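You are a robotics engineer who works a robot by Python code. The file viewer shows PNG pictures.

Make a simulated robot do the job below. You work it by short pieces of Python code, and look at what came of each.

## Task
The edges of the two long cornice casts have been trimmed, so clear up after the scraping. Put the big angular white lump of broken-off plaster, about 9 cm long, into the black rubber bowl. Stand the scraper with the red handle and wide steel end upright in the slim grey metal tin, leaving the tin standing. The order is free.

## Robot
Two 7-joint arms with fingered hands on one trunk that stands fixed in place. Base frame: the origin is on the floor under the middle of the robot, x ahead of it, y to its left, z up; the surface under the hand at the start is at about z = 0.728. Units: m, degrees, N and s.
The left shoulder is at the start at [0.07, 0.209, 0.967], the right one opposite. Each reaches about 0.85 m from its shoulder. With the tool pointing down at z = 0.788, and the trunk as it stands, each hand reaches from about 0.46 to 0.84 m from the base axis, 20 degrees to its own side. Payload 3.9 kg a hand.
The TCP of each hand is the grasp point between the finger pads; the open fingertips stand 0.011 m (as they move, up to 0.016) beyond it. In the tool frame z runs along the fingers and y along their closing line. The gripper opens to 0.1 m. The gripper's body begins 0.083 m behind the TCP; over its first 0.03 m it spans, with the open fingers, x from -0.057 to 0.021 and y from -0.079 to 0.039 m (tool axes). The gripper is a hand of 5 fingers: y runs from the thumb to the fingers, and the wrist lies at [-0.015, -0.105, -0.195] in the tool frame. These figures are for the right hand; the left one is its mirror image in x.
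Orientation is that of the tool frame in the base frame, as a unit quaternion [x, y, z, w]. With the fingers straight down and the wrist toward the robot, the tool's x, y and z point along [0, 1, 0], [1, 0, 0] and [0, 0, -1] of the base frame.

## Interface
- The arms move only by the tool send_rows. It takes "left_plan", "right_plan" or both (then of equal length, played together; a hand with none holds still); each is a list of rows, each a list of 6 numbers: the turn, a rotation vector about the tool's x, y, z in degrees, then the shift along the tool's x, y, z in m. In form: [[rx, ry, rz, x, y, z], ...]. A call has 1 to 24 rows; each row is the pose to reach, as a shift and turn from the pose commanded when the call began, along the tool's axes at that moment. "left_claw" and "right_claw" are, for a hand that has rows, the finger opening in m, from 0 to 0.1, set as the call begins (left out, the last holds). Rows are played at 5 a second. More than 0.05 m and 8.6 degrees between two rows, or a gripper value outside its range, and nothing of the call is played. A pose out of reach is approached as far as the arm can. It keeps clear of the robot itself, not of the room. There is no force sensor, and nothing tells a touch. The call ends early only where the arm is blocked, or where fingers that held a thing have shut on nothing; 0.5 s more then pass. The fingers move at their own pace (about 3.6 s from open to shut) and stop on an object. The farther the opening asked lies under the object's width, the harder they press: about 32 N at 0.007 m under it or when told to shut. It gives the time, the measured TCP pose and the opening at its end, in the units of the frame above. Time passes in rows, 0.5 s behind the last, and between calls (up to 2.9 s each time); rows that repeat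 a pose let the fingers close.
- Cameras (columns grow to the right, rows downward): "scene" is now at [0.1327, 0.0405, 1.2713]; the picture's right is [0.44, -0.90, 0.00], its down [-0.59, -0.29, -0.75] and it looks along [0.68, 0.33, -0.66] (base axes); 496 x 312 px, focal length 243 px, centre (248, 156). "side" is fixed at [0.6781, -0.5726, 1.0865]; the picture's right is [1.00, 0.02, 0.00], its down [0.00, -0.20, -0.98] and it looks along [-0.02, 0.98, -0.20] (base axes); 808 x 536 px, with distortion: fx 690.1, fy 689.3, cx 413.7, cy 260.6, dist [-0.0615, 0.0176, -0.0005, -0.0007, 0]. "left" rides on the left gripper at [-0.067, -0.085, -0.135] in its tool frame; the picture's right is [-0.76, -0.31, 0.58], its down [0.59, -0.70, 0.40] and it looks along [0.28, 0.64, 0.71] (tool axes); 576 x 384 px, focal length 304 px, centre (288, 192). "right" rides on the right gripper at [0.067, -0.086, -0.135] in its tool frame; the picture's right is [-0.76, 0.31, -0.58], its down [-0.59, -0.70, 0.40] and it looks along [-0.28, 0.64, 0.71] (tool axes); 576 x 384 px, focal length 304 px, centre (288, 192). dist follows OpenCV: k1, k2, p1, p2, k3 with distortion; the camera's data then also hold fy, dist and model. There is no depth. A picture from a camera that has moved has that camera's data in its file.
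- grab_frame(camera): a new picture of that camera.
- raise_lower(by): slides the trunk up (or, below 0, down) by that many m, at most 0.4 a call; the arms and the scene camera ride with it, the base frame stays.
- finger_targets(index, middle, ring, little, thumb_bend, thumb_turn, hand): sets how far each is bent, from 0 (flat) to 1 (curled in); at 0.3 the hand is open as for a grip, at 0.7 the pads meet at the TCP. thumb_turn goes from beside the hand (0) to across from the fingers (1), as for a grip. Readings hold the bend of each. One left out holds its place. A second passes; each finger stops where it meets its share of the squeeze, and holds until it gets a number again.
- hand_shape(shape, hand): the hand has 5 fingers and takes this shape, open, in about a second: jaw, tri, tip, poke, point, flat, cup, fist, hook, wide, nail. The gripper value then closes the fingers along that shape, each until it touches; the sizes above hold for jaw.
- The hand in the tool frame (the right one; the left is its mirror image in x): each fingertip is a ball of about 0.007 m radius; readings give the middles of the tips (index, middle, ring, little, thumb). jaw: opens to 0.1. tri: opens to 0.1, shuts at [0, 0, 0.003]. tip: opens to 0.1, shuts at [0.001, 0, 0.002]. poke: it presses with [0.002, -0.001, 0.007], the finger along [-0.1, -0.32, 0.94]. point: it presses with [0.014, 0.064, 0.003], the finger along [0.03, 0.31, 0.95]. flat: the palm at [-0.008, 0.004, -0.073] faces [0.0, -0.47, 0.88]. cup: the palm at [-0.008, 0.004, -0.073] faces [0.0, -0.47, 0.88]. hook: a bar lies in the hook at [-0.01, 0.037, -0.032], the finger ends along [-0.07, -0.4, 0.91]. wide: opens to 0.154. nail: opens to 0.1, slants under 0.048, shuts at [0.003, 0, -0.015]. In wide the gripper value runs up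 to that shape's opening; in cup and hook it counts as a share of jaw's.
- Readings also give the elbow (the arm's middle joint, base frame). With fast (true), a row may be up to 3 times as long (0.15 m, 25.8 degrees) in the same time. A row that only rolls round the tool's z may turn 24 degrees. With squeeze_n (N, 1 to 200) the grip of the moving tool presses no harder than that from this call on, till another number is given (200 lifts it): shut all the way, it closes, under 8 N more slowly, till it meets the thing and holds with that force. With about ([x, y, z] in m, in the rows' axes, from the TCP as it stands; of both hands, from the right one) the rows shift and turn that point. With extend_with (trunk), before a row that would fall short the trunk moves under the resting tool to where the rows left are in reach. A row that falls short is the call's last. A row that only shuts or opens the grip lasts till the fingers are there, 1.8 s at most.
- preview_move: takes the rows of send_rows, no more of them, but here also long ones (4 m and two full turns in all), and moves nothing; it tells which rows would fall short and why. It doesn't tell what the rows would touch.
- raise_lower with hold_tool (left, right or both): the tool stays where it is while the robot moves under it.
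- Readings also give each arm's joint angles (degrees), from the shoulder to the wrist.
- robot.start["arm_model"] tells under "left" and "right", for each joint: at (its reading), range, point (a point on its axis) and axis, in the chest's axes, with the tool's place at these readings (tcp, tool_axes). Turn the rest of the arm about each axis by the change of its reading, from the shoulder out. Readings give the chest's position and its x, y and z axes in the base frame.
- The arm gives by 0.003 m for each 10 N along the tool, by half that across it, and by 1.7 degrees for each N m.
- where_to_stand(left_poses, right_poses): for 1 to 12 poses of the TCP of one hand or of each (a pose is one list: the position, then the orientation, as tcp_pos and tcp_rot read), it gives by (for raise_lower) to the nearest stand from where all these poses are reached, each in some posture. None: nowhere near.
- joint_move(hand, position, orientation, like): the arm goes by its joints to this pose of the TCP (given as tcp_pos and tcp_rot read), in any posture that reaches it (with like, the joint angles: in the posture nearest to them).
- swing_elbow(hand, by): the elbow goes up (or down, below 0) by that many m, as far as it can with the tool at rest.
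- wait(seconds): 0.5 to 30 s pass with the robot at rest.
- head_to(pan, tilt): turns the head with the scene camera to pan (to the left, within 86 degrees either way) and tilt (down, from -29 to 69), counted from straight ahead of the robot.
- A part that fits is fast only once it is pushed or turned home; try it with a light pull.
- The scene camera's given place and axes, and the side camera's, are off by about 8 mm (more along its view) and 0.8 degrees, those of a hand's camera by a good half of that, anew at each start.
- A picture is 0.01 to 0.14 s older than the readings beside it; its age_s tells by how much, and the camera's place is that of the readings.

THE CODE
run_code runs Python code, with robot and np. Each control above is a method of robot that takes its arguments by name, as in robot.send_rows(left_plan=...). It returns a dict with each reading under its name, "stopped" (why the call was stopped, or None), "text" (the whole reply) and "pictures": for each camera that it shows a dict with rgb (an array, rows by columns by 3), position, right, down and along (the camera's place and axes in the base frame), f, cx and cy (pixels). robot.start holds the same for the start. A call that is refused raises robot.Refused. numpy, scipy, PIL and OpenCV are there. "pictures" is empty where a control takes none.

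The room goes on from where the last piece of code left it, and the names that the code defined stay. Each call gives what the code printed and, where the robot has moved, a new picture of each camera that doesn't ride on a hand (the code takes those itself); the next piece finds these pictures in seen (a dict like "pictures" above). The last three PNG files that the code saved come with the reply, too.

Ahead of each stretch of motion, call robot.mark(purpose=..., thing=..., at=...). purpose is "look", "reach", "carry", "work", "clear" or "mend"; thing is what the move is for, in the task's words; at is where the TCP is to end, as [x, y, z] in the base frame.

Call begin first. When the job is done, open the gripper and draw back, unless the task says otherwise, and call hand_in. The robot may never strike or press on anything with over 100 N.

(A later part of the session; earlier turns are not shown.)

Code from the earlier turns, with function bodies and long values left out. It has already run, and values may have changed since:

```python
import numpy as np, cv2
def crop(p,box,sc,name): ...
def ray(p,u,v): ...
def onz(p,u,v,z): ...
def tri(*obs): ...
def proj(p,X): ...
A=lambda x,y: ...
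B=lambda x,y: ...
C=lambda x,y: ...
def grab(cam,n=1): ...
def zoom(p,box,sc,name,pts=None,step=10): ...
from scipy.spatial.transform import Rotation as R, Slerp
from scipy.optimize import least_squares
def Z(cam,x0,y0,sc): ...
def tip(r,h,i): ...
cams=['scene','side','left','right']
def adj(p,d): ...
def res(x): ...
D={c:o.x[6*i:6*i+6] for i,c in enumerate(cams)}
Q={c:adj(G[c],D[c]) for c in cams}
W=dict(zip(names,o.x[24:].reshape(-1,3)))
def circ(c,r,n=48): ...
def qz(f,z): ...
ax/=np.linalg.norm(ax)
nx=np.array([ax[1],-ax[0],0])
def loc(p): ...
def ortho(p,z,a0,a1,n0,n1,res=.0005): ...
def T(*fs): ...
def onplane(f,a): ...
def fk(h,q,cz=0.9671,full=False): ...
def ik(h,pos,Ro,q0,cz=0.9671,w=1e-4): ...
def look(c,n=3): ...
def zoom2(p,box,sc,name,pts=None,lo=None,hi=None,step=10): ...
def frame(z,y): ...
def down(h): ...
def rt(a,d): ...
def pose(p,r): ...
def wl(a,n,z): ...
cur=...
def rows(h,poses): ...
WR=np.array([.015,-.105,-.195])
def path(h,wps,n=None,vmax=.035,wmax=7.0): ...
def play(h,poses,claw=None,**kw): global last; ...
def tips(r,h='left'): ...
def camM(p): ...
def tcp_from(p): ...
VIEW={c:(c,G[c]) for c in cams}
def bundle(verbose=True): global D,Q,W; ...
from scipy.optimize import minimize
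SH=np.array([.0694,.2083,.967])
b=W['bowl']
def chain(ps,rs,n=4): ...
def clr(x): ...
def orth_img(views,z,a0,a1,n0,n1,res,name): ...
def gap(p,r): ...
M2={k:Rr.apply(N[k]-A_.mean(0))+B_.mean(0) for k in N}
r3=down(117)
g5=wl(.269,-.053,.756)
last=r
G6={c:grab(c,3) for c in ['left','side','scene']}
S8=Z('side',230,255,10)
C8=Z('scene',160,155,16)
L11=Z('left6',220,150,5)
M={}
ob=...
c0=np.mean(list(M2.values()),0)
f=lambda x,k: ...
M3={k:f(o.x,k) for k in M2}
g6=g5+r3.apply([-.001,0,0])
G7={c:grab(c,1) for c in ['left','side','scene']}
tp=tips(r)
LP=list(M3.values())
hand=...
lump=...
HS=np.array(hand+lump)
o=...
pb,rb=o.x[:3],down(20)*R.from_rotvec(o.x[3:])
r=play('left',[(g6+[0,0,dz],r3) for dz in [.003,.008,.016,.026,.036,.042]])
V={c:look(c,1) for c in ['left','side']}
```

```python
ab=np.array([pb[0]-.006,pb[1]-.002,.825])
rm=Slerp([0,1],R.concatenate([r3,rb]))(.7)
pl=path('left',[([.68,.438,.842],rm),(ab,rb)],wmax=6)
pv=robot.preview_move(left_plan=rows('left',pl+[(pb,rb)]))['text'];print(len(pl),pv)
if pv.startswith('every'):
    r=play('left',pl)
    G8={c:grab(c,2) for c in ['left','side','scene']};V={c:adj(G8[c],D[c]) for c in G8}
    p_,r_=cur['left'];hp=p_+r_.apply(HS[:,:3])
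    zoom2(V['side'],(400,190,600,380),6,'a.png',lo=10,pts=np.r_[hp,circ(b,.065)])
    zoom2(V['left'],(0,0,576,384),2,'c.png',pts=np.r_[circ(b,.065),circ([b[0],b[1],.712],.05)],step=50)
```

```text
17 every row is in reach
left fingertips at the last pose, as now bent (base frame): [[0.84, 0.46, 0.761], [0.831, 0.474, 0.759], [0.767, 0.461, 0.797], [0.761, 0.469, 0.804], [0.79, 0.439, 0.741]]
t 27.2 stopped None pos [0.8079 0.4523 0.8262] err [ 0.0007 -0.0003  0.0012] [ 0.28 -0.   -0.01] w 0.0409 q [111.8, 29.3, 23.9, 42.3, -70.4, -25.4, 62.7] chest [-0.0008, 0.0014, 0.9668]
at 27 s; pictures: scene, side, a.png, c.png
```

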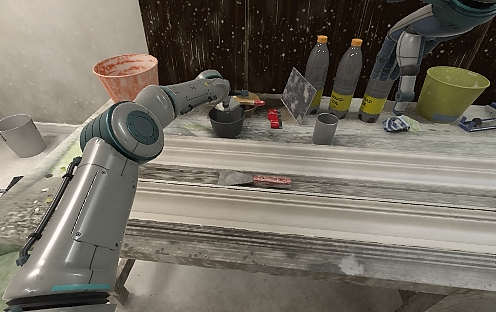

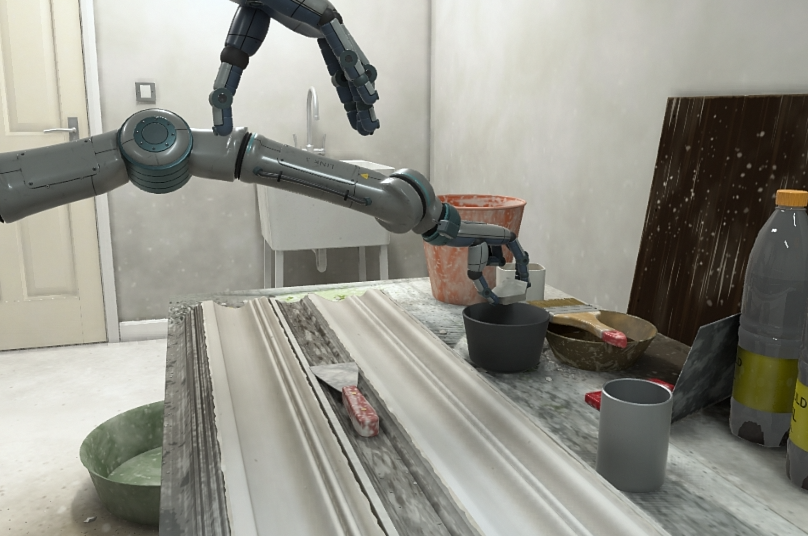

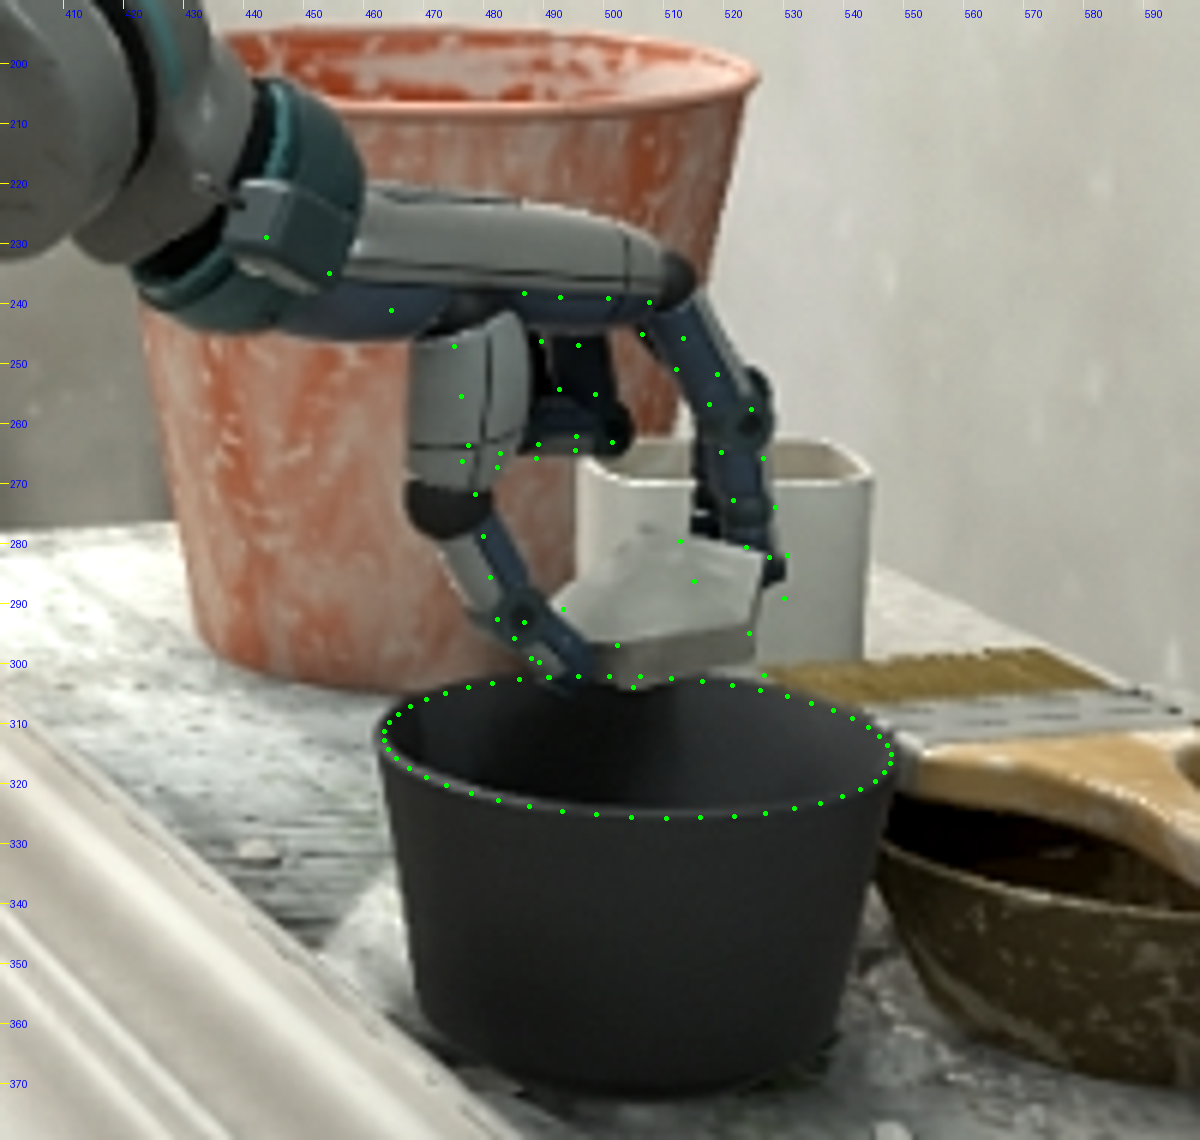

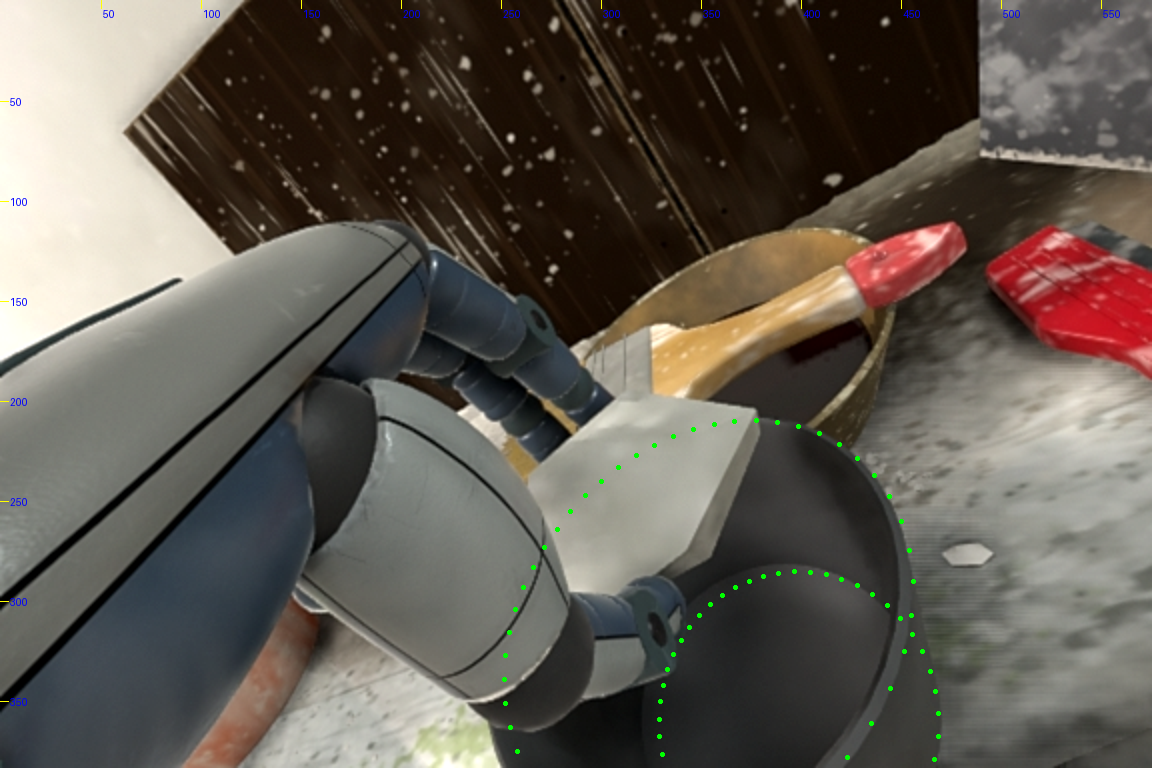

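```python
pb=np.array([.8118,.4562,.747])
pl=path('left',[(pb,rb)],n=7)
print(robot.preview_move(left_plan=rows('left',pl))['text'])
robot.mark(purpose='carry',thing='the lump of plaster into the black rubber bowl',at=pb.tolist())
r=play('left',pl)
up=np.array([.806,.454,.835])
robot.mark(purpose='clear',thing='the lump of plaster in the black rubber bowl',at=up.tolist())
r=play('left',[(pb,rb)],claw=0.058)
V={c:look(c,1) for c in ['left','side','scene']}
zoom2(V['side'],(400,220,600,380),5,'a.png',lo=10,pts=np.r_[circ(b,.065)])
zoom2(V['left'],(0,0,576,384),2,'c.png',step=50)
```

```text
every row is in reach
left fingertips at the last pose, as now bent (base frame): [[0.839, 0.461, 0.754], [0.829, 0.476, 0.751], [0.765, 0.462, 0.789], [0.76, 0.47, 0.796], [0.788, 0.44, 0.733]]
t 28.9 stopped None pos [0.8114 0.4567 0.7458] err [-0.0004  0.0005 -0.0012] [ 0.02  0.01 -0.06] w 0.0409 q [100.0, 26.3, 22.3, 33.8, -69.8, -18.6, 63.7] chest [-0.0005, 0.0016, 0.9668]
t 30.2 stopped None pos [0.8117 0.4552 0.7473] err [-0.0001 -0.001   0.0003] [ 0.02  0.01 -0.06] w 0.0609 q [100.1, 26.3, 22.3, 33.9, -69.8, -18.6, 63.7] chest [-0.0007, 0.0014, 0.9668]
at 30 s; pictures: scene, side, a.png, c.png
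```

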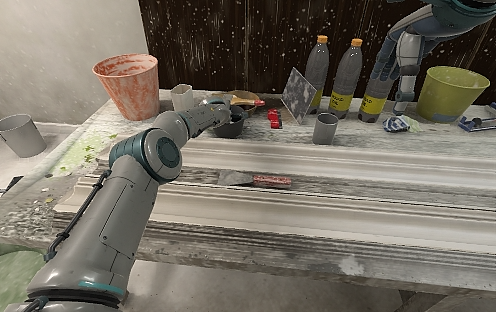

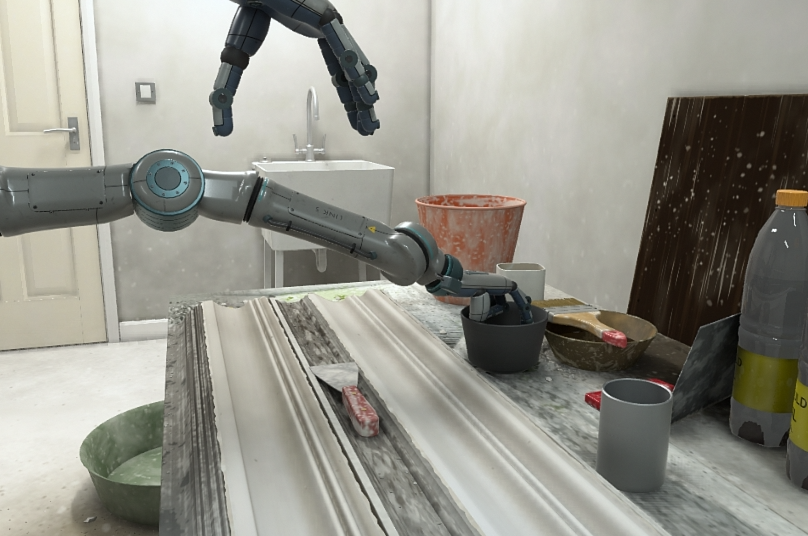

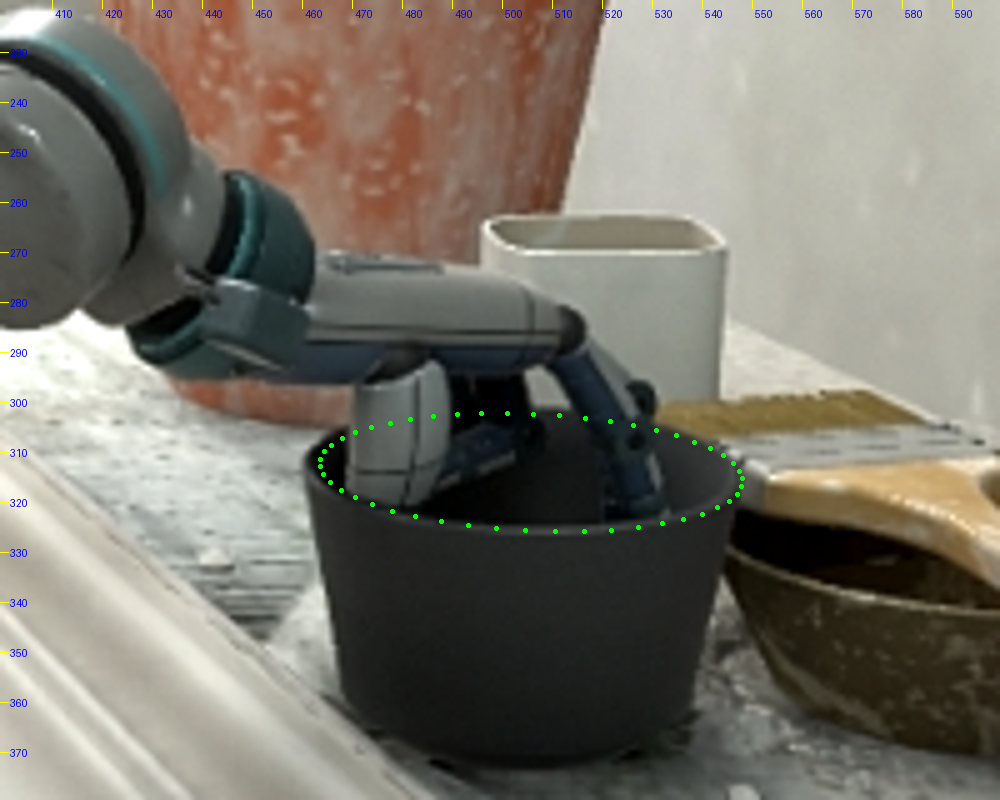

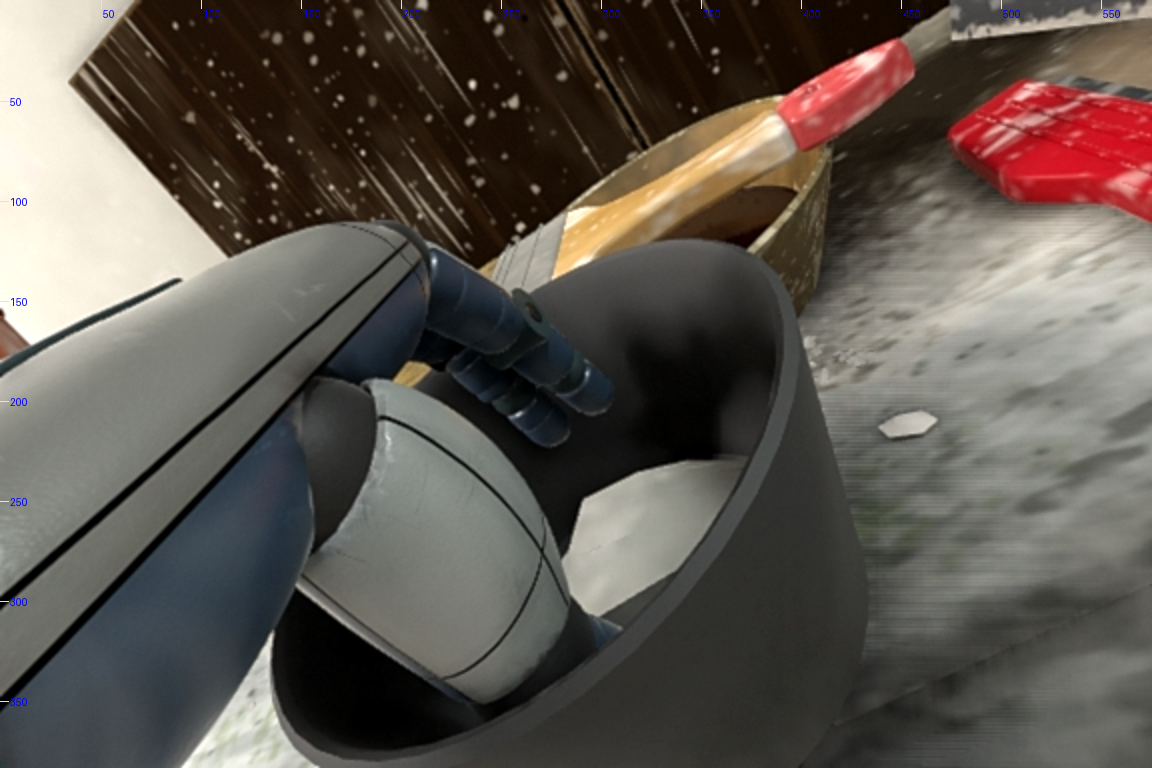

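```python
rs_=down(19.7)*rt('y',-20)
gs=wl(.061,0,.7452)-rs_.apply([0,0,.003])
pre=gs+[0,0,.035]
mid=np.array([.70,.34,.845])
pl=path('left',[(np.array([.809,.454,.82]),rb),(np.array([.785,.43,.846]),Slerp([0,1],R.concatenate([rb,rs_]))(.1)),(pre+[.02,.025,.035],Slerp([0,1],R.concatenate([rb,rs_]))(.95)),(pre,rs_)],vmax=.03)
pv=robot.preview_move(left_plan=rows('left',pl))['text'];print(len(pl),pv)
print(np.array([p for p,_ in pl]).round(3))
robot.mark(purpose='reach',thing='the scraper with the red handle',at=gs.tolist())
if pv.startswith('every'):
    r=play('left',pl,claw=0.029)
    print(r['left_fingertips'],r['left_bend'],[loc(p) for p in tips(r)])
    G9={c:grab(c,3) for c in cams};V={c:adj(G9[c],D[c]) for c in G9}
    print(tcp_from(G9['left'])[0],cur['left'][0])
    tp=tips(r);SP=[W[k] for k in ['riv1','riv2','bn','bf']]
    zoom2(V['side'],(290,290,420,445),7,'a.png',lo=10,pts=np.r_[tp,SP])
    zoom2(V['left'],(240,100,576,384),4,'b.png',pts=np.r_[tp,SP])
    zoom2(V['right'],(0,0,300,250),4,'c.png',pts=np.r_[tp,SP])
```

```text
16 every row is in reach
left fingertips at the last pose, as now bent (base frame): [[0.623, 0.229, 0.782], [0.618, 0.245, 0.776], [0.558, 0.255, 0.816], [0.554, 0.267, 0.821], [0.549, 0.212, 0.78]]
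[[0.812 0.456 0.759]
 [0.811 0.456 0.781]
 [0.81  0.455 0.809]
 [0.803 0.448 0.833]
 [0.783 0.428 0.846]
 [0.763 0.409 0.846]
 [0.742 0.388 0.844]
 [0.719 0.366 0.842]
 [0.696 0.343 0.84 ]
 [0.673 0.321 0.836]
 [0.651 0.299 0.832]
 [0.631 0.278 0.827]
 [0.613 0.259 0.821]
 [0.599 0.242 0.809]
 [0.59  0.232 0.792]
 [0.587 0.227 0.783]]
t 33.9 stopped None pos [0.5861 0.2247 0.7822] err [-0.0006 -0.002  -0.0008] [-0.26  0.03 -0.04] w 0.0264 q [151.6, 34.8, 9.0, 113.5, -98.2, -20.4, 107.2] chest [-0.0007, 0.0014, 0.9666]
[[-0.0091, 0.02, 0.0035], [0.0094, 0.0209, 0.0035], [0.0243, -0.017, -0.041], [0.034, -0.0158, -0.0481], [0.0004, -0.0219, 0.0031]] [0.58, 0.59, 0.94, 0.96, 0.59, 1.0] [array([0.0505, 0.0188, 0.782 ]), array([0.0679, 0.0197, 0.7756]), array([ 0.0973, -0.0181,  0.8123]), array([ 0.1089, -0.0169,  0.8156]), array([ 0.0596, -0.0231,  0.7792])]
[0.58691007 0.22356584 0.7841248 ] [0.58668103 0.22672494 0.78301908]
at 34 s; pictures: scene, side, a.png, b.png, c.png
```

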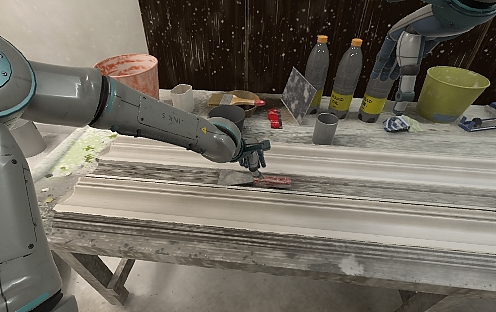

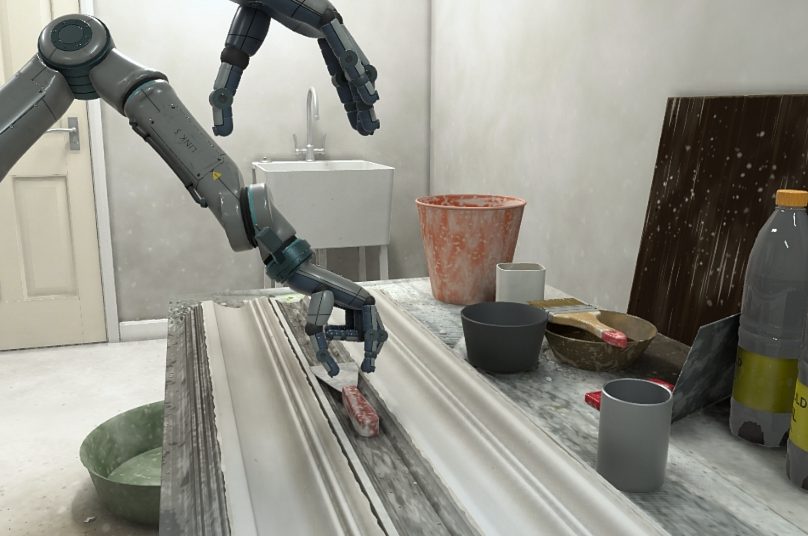

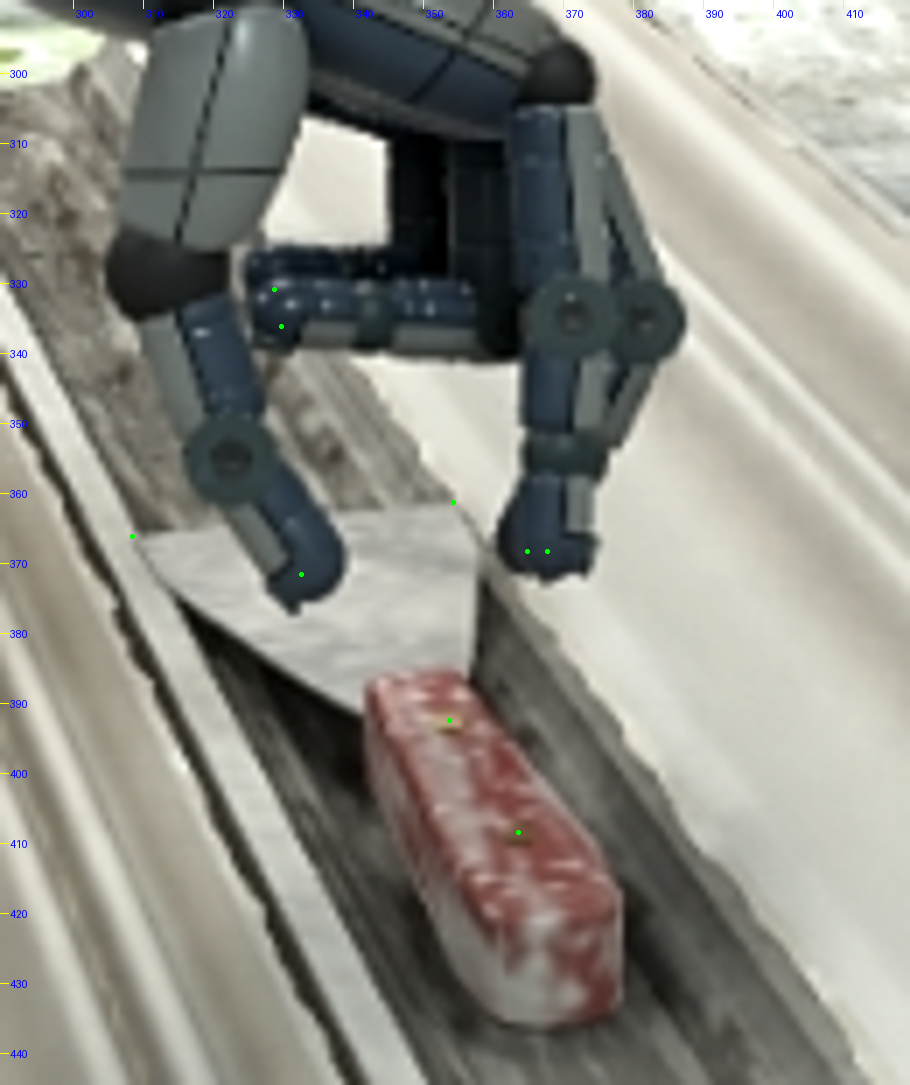

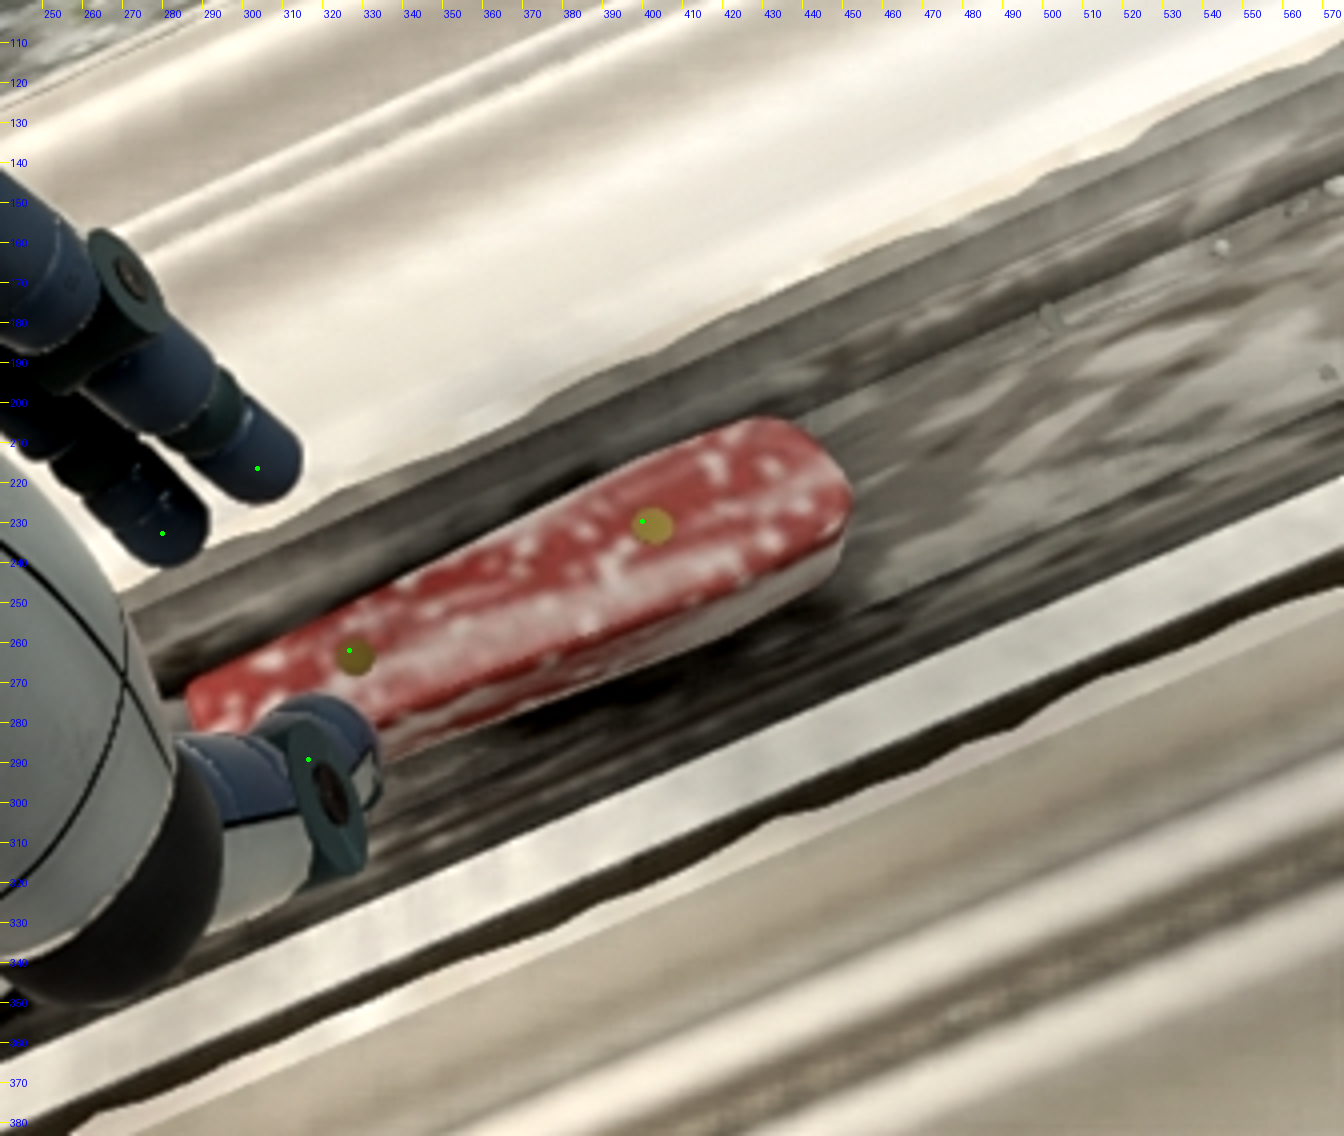

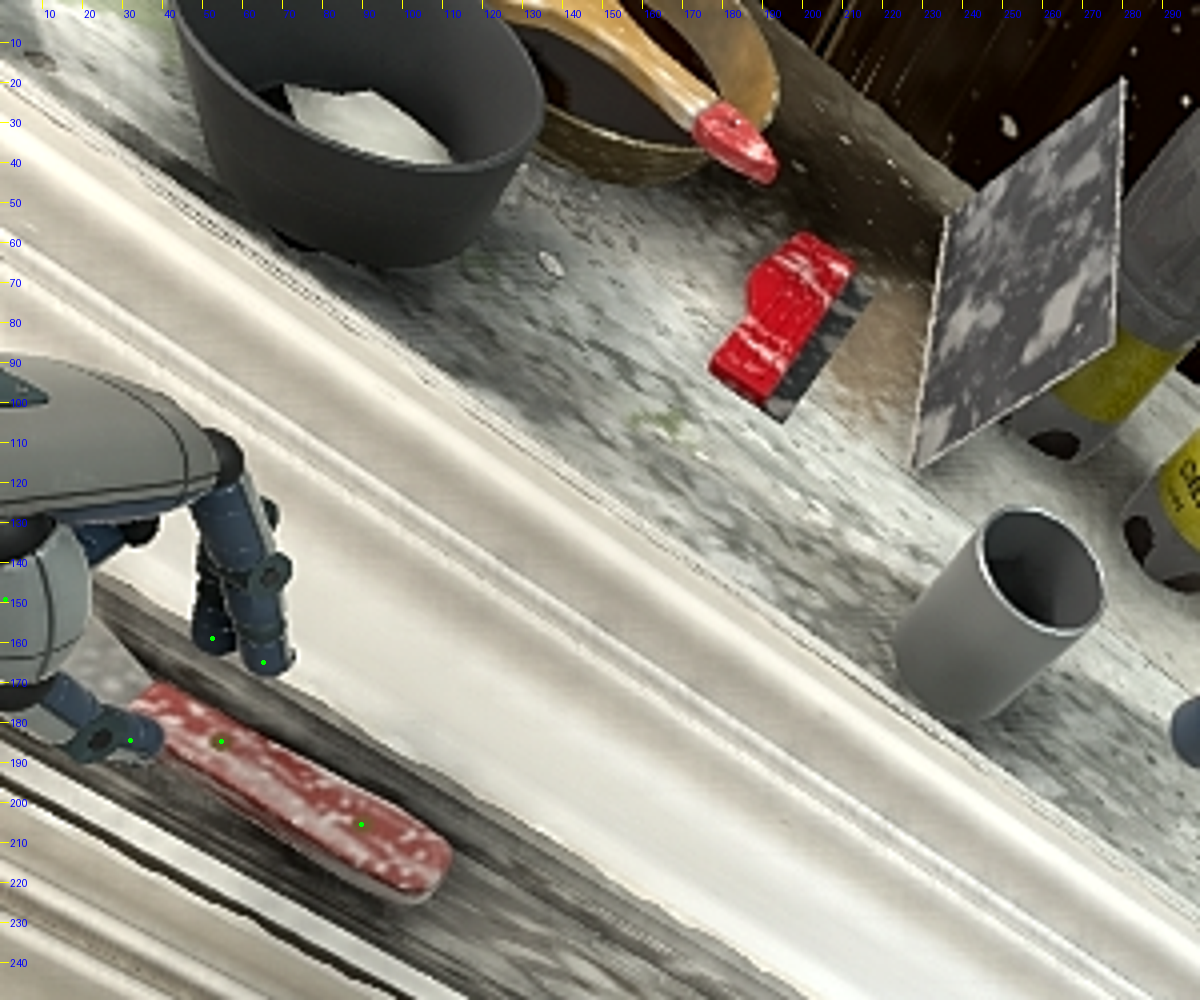

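```python
Q['left9']=V['left'];VIEW['left9']=('left',G9['left']);L12=Z('left9',240,100,4)
print([loc(qz(f,.7527)) for f in [L12(355,657),L12(652,526),L12(186,692),L12(830,452)]])
gs2=gs+ax*.0015+[0,0,-.0007]
r=play('left',path('left',[(gs2,rs_)],n=5))
print(r['left_fingertips'],[loc(p) for p in tips(r)])
if r['stopped'] is None:
    r=play('left',[(gs2,rs_)]*2,claw=0.008,squeeze_n=18)
print(r['left_fingertips'],r['left_bend'],[loc(p) for p in tips(r)])
G10={c:grab(c,2) for c in cams};V={c:adj(G10[c],D[c]) for c in G10}
tp=tips(r)
zoom2(V['side'],(290,320,420,445),8,'a.png',lo=10,pts=np.r_[tp,SP])
zoom2(V['left'],(240,100,576,384),3,'b.png',pts=np.r_[tp,SP])
zoom2(V['right'],(0,110,140,240),7,'c.png',pts=np.r_[tp,SP])
```

```text
[array([ 0.0491, -0.0008,  0.7527]), array([-0.0009, -0.0011,  0.7527]), array([0.0759, 0.0055, 0.7527]), array([-0.03  , -0.002 ,  0.7527])]
t 35.5 stopped None pos [0.5858 0.2268 0.7483] err [-0.0004 -0.0013  0.001 ] [-0.29 -0.22  0.  ] w 0.0263 q [145.1, 39.8, 12.2, 113.1, -111.4, -23.7, 116.9] chest [-0.0009, 0.0014, 0.9666]
[[-0.0091, 0.02, 0.0035], [0.0093, 0.0202, 0.0039], [0.0243, -0.017, -0.041], [0.034, -0.0158, -0.0481], [0.0004, -0.0219, 0.0031]] [array([0.0526, 0.0192, 0.7482]), array([0.0698, 0.0194, 0.7414]), array([ 0.0994, -0.0179,  0.7783]), array([ 0.111 , -0.0167,  0.7815]), array([ 0.0617, -0.0227,  0.7452])]
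t 37.0 stopped None pos [0.5855 0.2274 0.747 ] err [-0.0007 -0.0007 -0.0003] [-0.32 -0.03  0.13] w 0.0121 q [145.0, 39.8, 12.3, 113.1, -111.4, -23.7, 116.9] chest [-0.0006, 0.0014, 0.9665]
[[-0.0096, 0.0137, 0.0035], [0.0094, 0.0132, 0.0027], [0.0232, -0.019, -0.0481], [0.0308, -0.0174, -0.058], [-0.0005, -0.0159, 0.0037]] [0.65, 0.66, 0.98, 1.0, 0.63, 1.0] [array([0.0529, 0.0128, 0.747 ]), array([0.071 , 0.0123, 0.7412]), array([ 0.1015, -0.0199,  0.7841]), array([ 0.112 , -0.0183,  0.7907]), array([ 0.0613, -0.0168,  0.7437])]
at 37 s; pictures: scene, side, a.png, b.png, c.png
```

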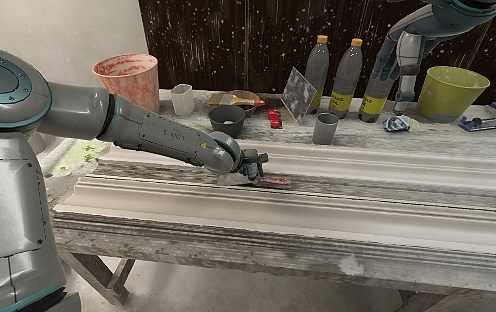

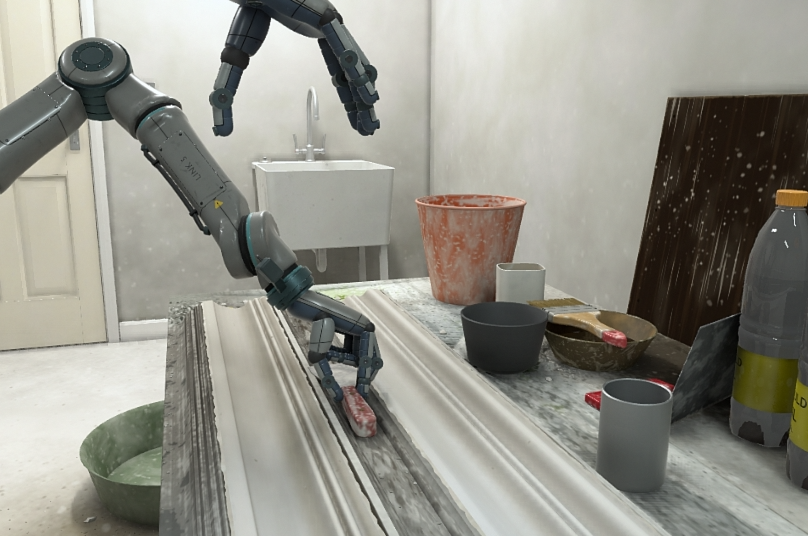

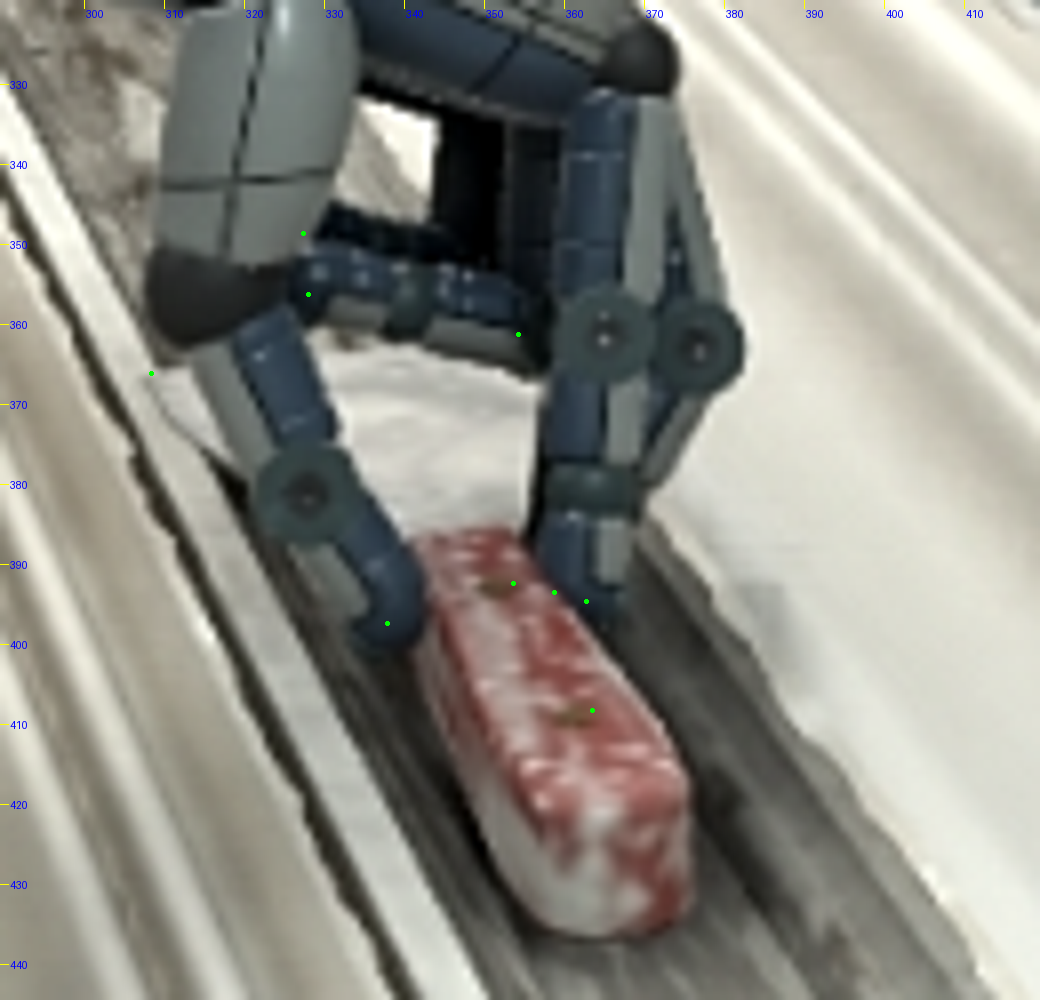

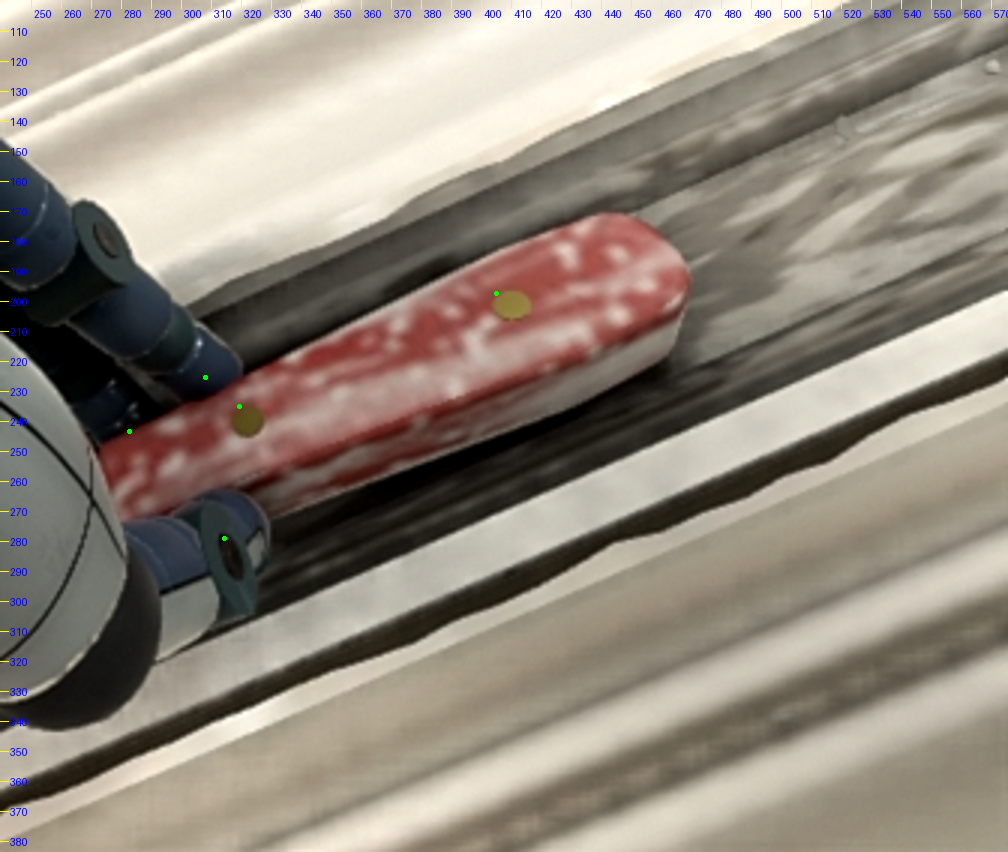

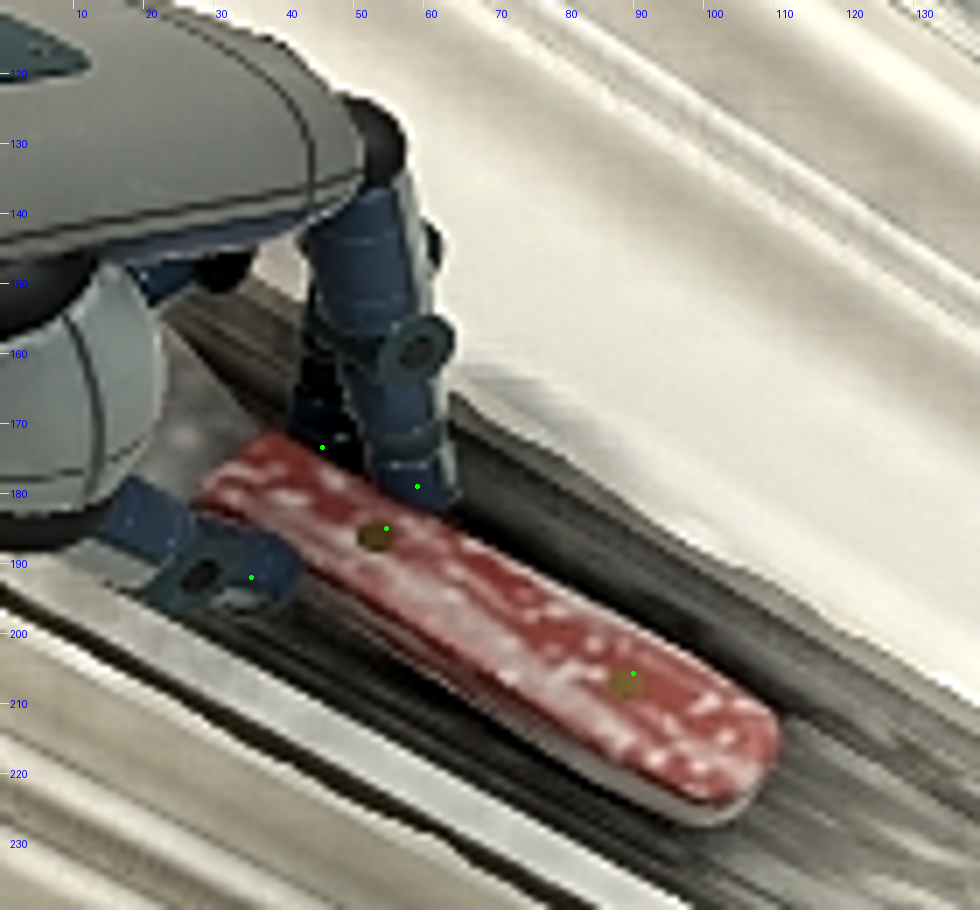

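```python
t=W['tin'];rad=t-SH;rad[2]=0;print(np.linalg.norm(rad));rad/=np.linalg.norm(rad)
rp=frame(nx,-ax)*rt('y',-10)
pp=np.r_[t[:2],.82]-.024*nx
robot.mark(purpose='carry',thing='the scraper into the slim grey metal tin',at=pp.tolist())
r=play('left',[(gs2+[0,0,dz],rs_) for dz in [.003,.008,.017,.03,.044,.055,.06]],claw=0.0)
print(r['left_fingertips'])
G11={c:grab(c,2) for c in cams};V={c:adj(G11[c],D[c]) for c in G11}
tp=tips(r)
zoom2(V['side'],(280,270,420,410),7,'a.png',lo=10,pts=np.r_[tp])
zoom2(V['left'],(240,100,576,384),3,'b.png',pts=np.r_[tp])
zoom2(V['right'],(0,90,140,220),7,'c.png',pts=np.r_[tp])
```

```text
0.8403904373199843
t 38.8 stopped None pos [0.5853 0.2268 0.8066] err [-0.0009 -0.0013 -0.0007] [-0.32 -0.03  0.13] w 0.0121 q [155.8, 32.6, 7.2, 113.6, -85.8, -19.3, 96.4] chest [0.0001, -0.0001, 0.9662]
[[-0.0096, 0.0137, 0.0035], [0.0094, 0.0132, 0.0027], [0.0226, -0.0189, -0.055], [0.0319, -0.0171, -0.0633], [-0.0005, -0.0159, 0.0037]]
at 39 s; pictures: scene, side, a.png, b.png, c.png
```

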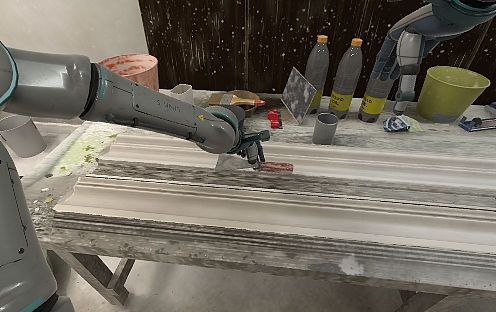

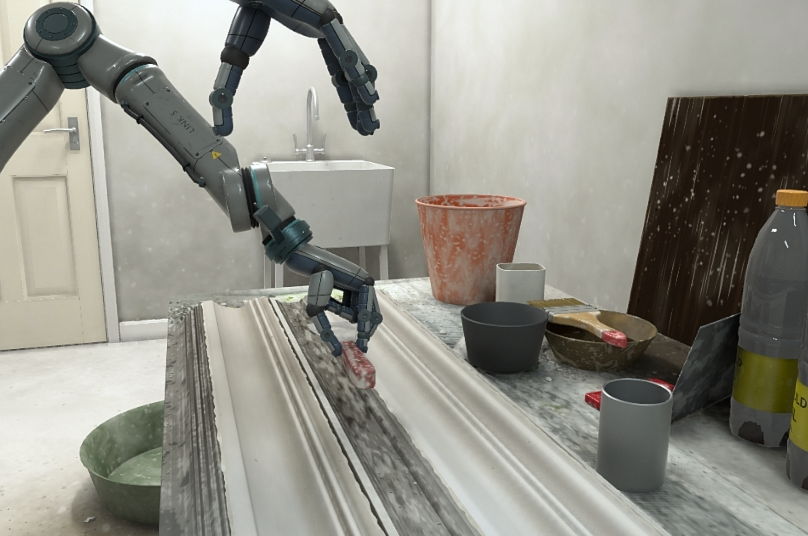

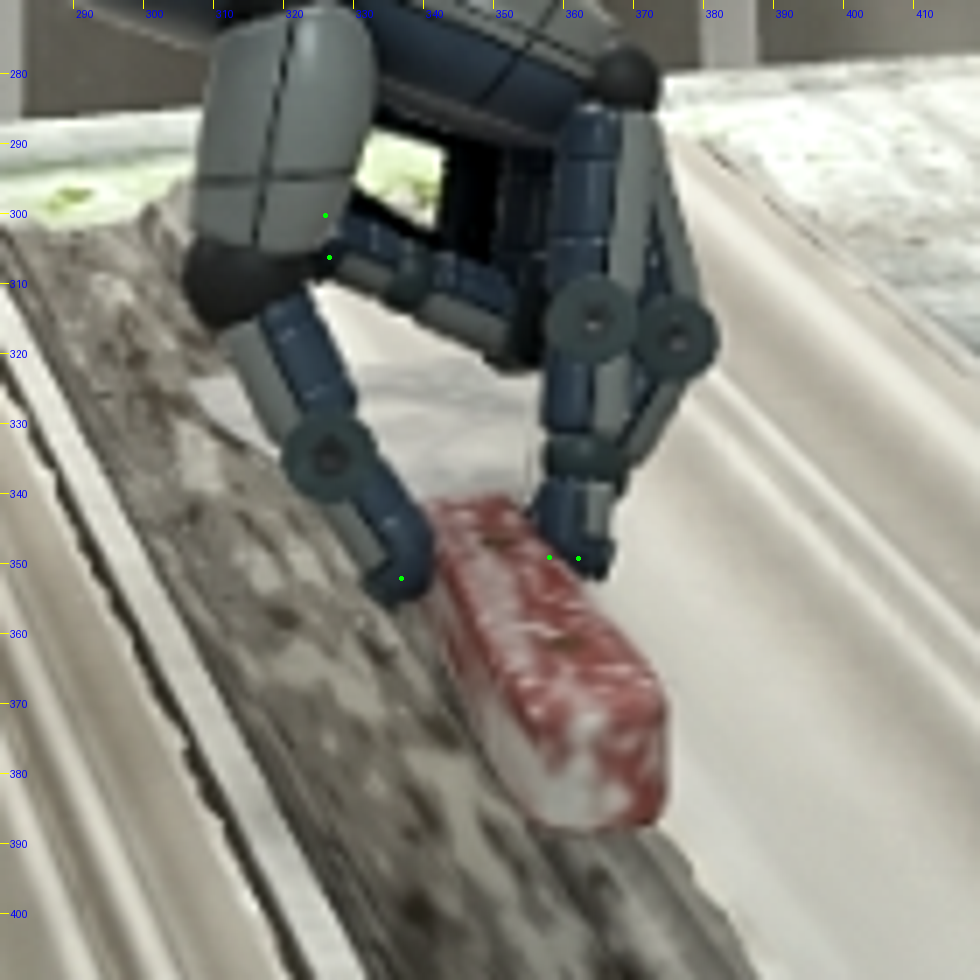

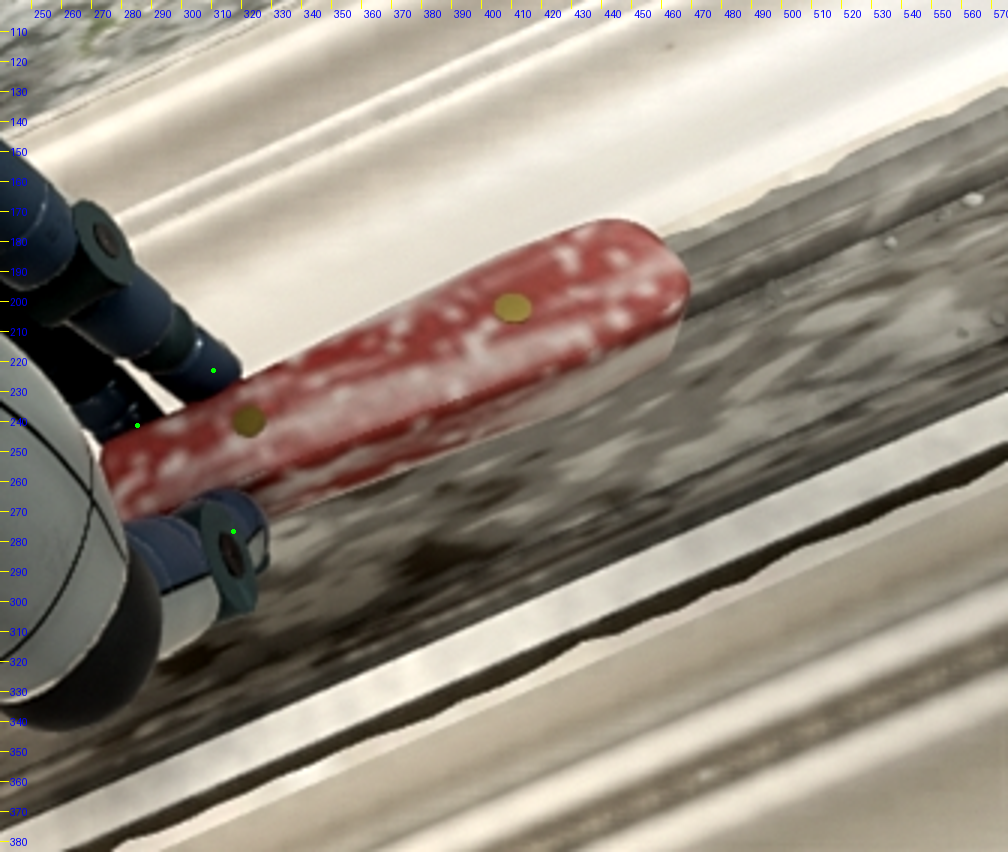

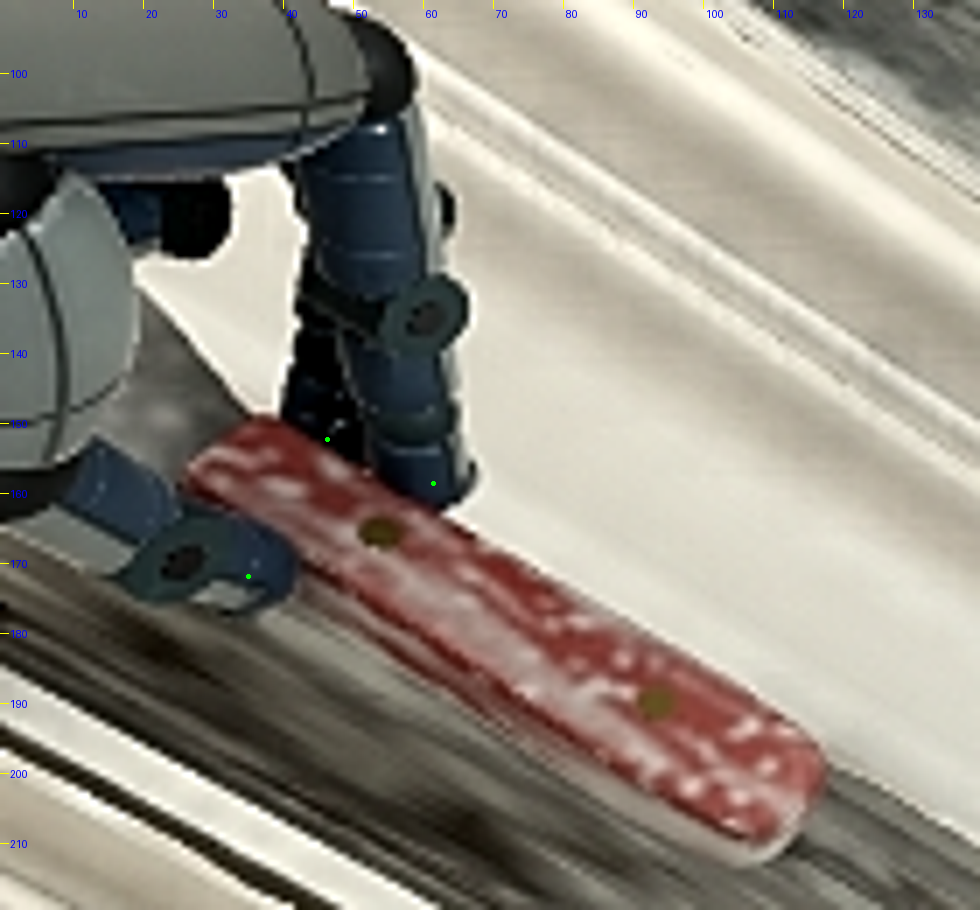

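```python
pg=np.array([0.5856,0.2270,0.7473])
def st(a,n,z): return rs_.inv().apply(wl(a,n-.0025,z)-pg)
SC={'end':st(-.030,0,.7418),'neck':st(.075,0,.7435),'tip':st(.179,0,.744),'riv1':st(.0495,0,.7527),'riv2':st(0,0,.7527),'bn':st(.179,-.0325,.744),'bf':st(.179,.0325,.744)}
for k in SC: print(k,SC[k].round(4),(pp+rp.apply(SC[k])-t).round(4))
hv=pp.copy();hv[2]=.913
sl=Slerp([0,1],R.concatenate([rs_,rp]))
pl=path('left',[(np.array([.72,.17,.895]),sl(.55)),(np.array([.83,.12,.92]),sl(.92)),(hv,rp)],wmax=6,vmax=.03)
pv=robot.preview_move(left_plan=rows('left',pl+[(pp,rp)]))['text'];print(len(pl),pv)
for p_,r_ in pl: print(p_.round(3),(p_+r_.apply(SC['end'])).round(3),(p_+r_.apply([-.089,-.09,-.145])).round(3),(p_+r_.apply(WR)).round(3))
```

```text
end [-0.0852 -0.0016  0.0369] [-0.0029  0.0006 -0.0719]
neck [ 0.0129 -0.0016 -0.0007] [-0.0216 -0.0061  0.0312]
tip [ 0.1105 -0.0016 -0.0367] [-0.0391 -0.0123  0.1336]
riv1 [-0.0142 -0.0016 -0.0006] [-0.026  -0.0076  0.0045]
riv2 [-0.0607 -0.0016  0.0164] [-0.0179 -0.0047 -0.0442]
bn [ 0.1105 -0.0341 -0.0367] [-0.0501  0.0183  0.1336]
bf [ 0.1105  0.0309 -0.0367] [-0.0281 -0.0429  0.1336]
Traceback (most recent call last):
  File "code34", line 9, in <module>
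    pv=robot.preview_move(left_plan=rows('left',pl+[(pp,rp)]))['text'];print(len(pl),pv)
       ~~~~~~~~~~~~~~~~~~^^^^^^^^^^^^^^^^^^^^^^^^^^^^^^^^^^^^^
Refused: the rows must be a list of 1 to 24 entries
at 39 s; pictures: none, as the robot has not moved
```

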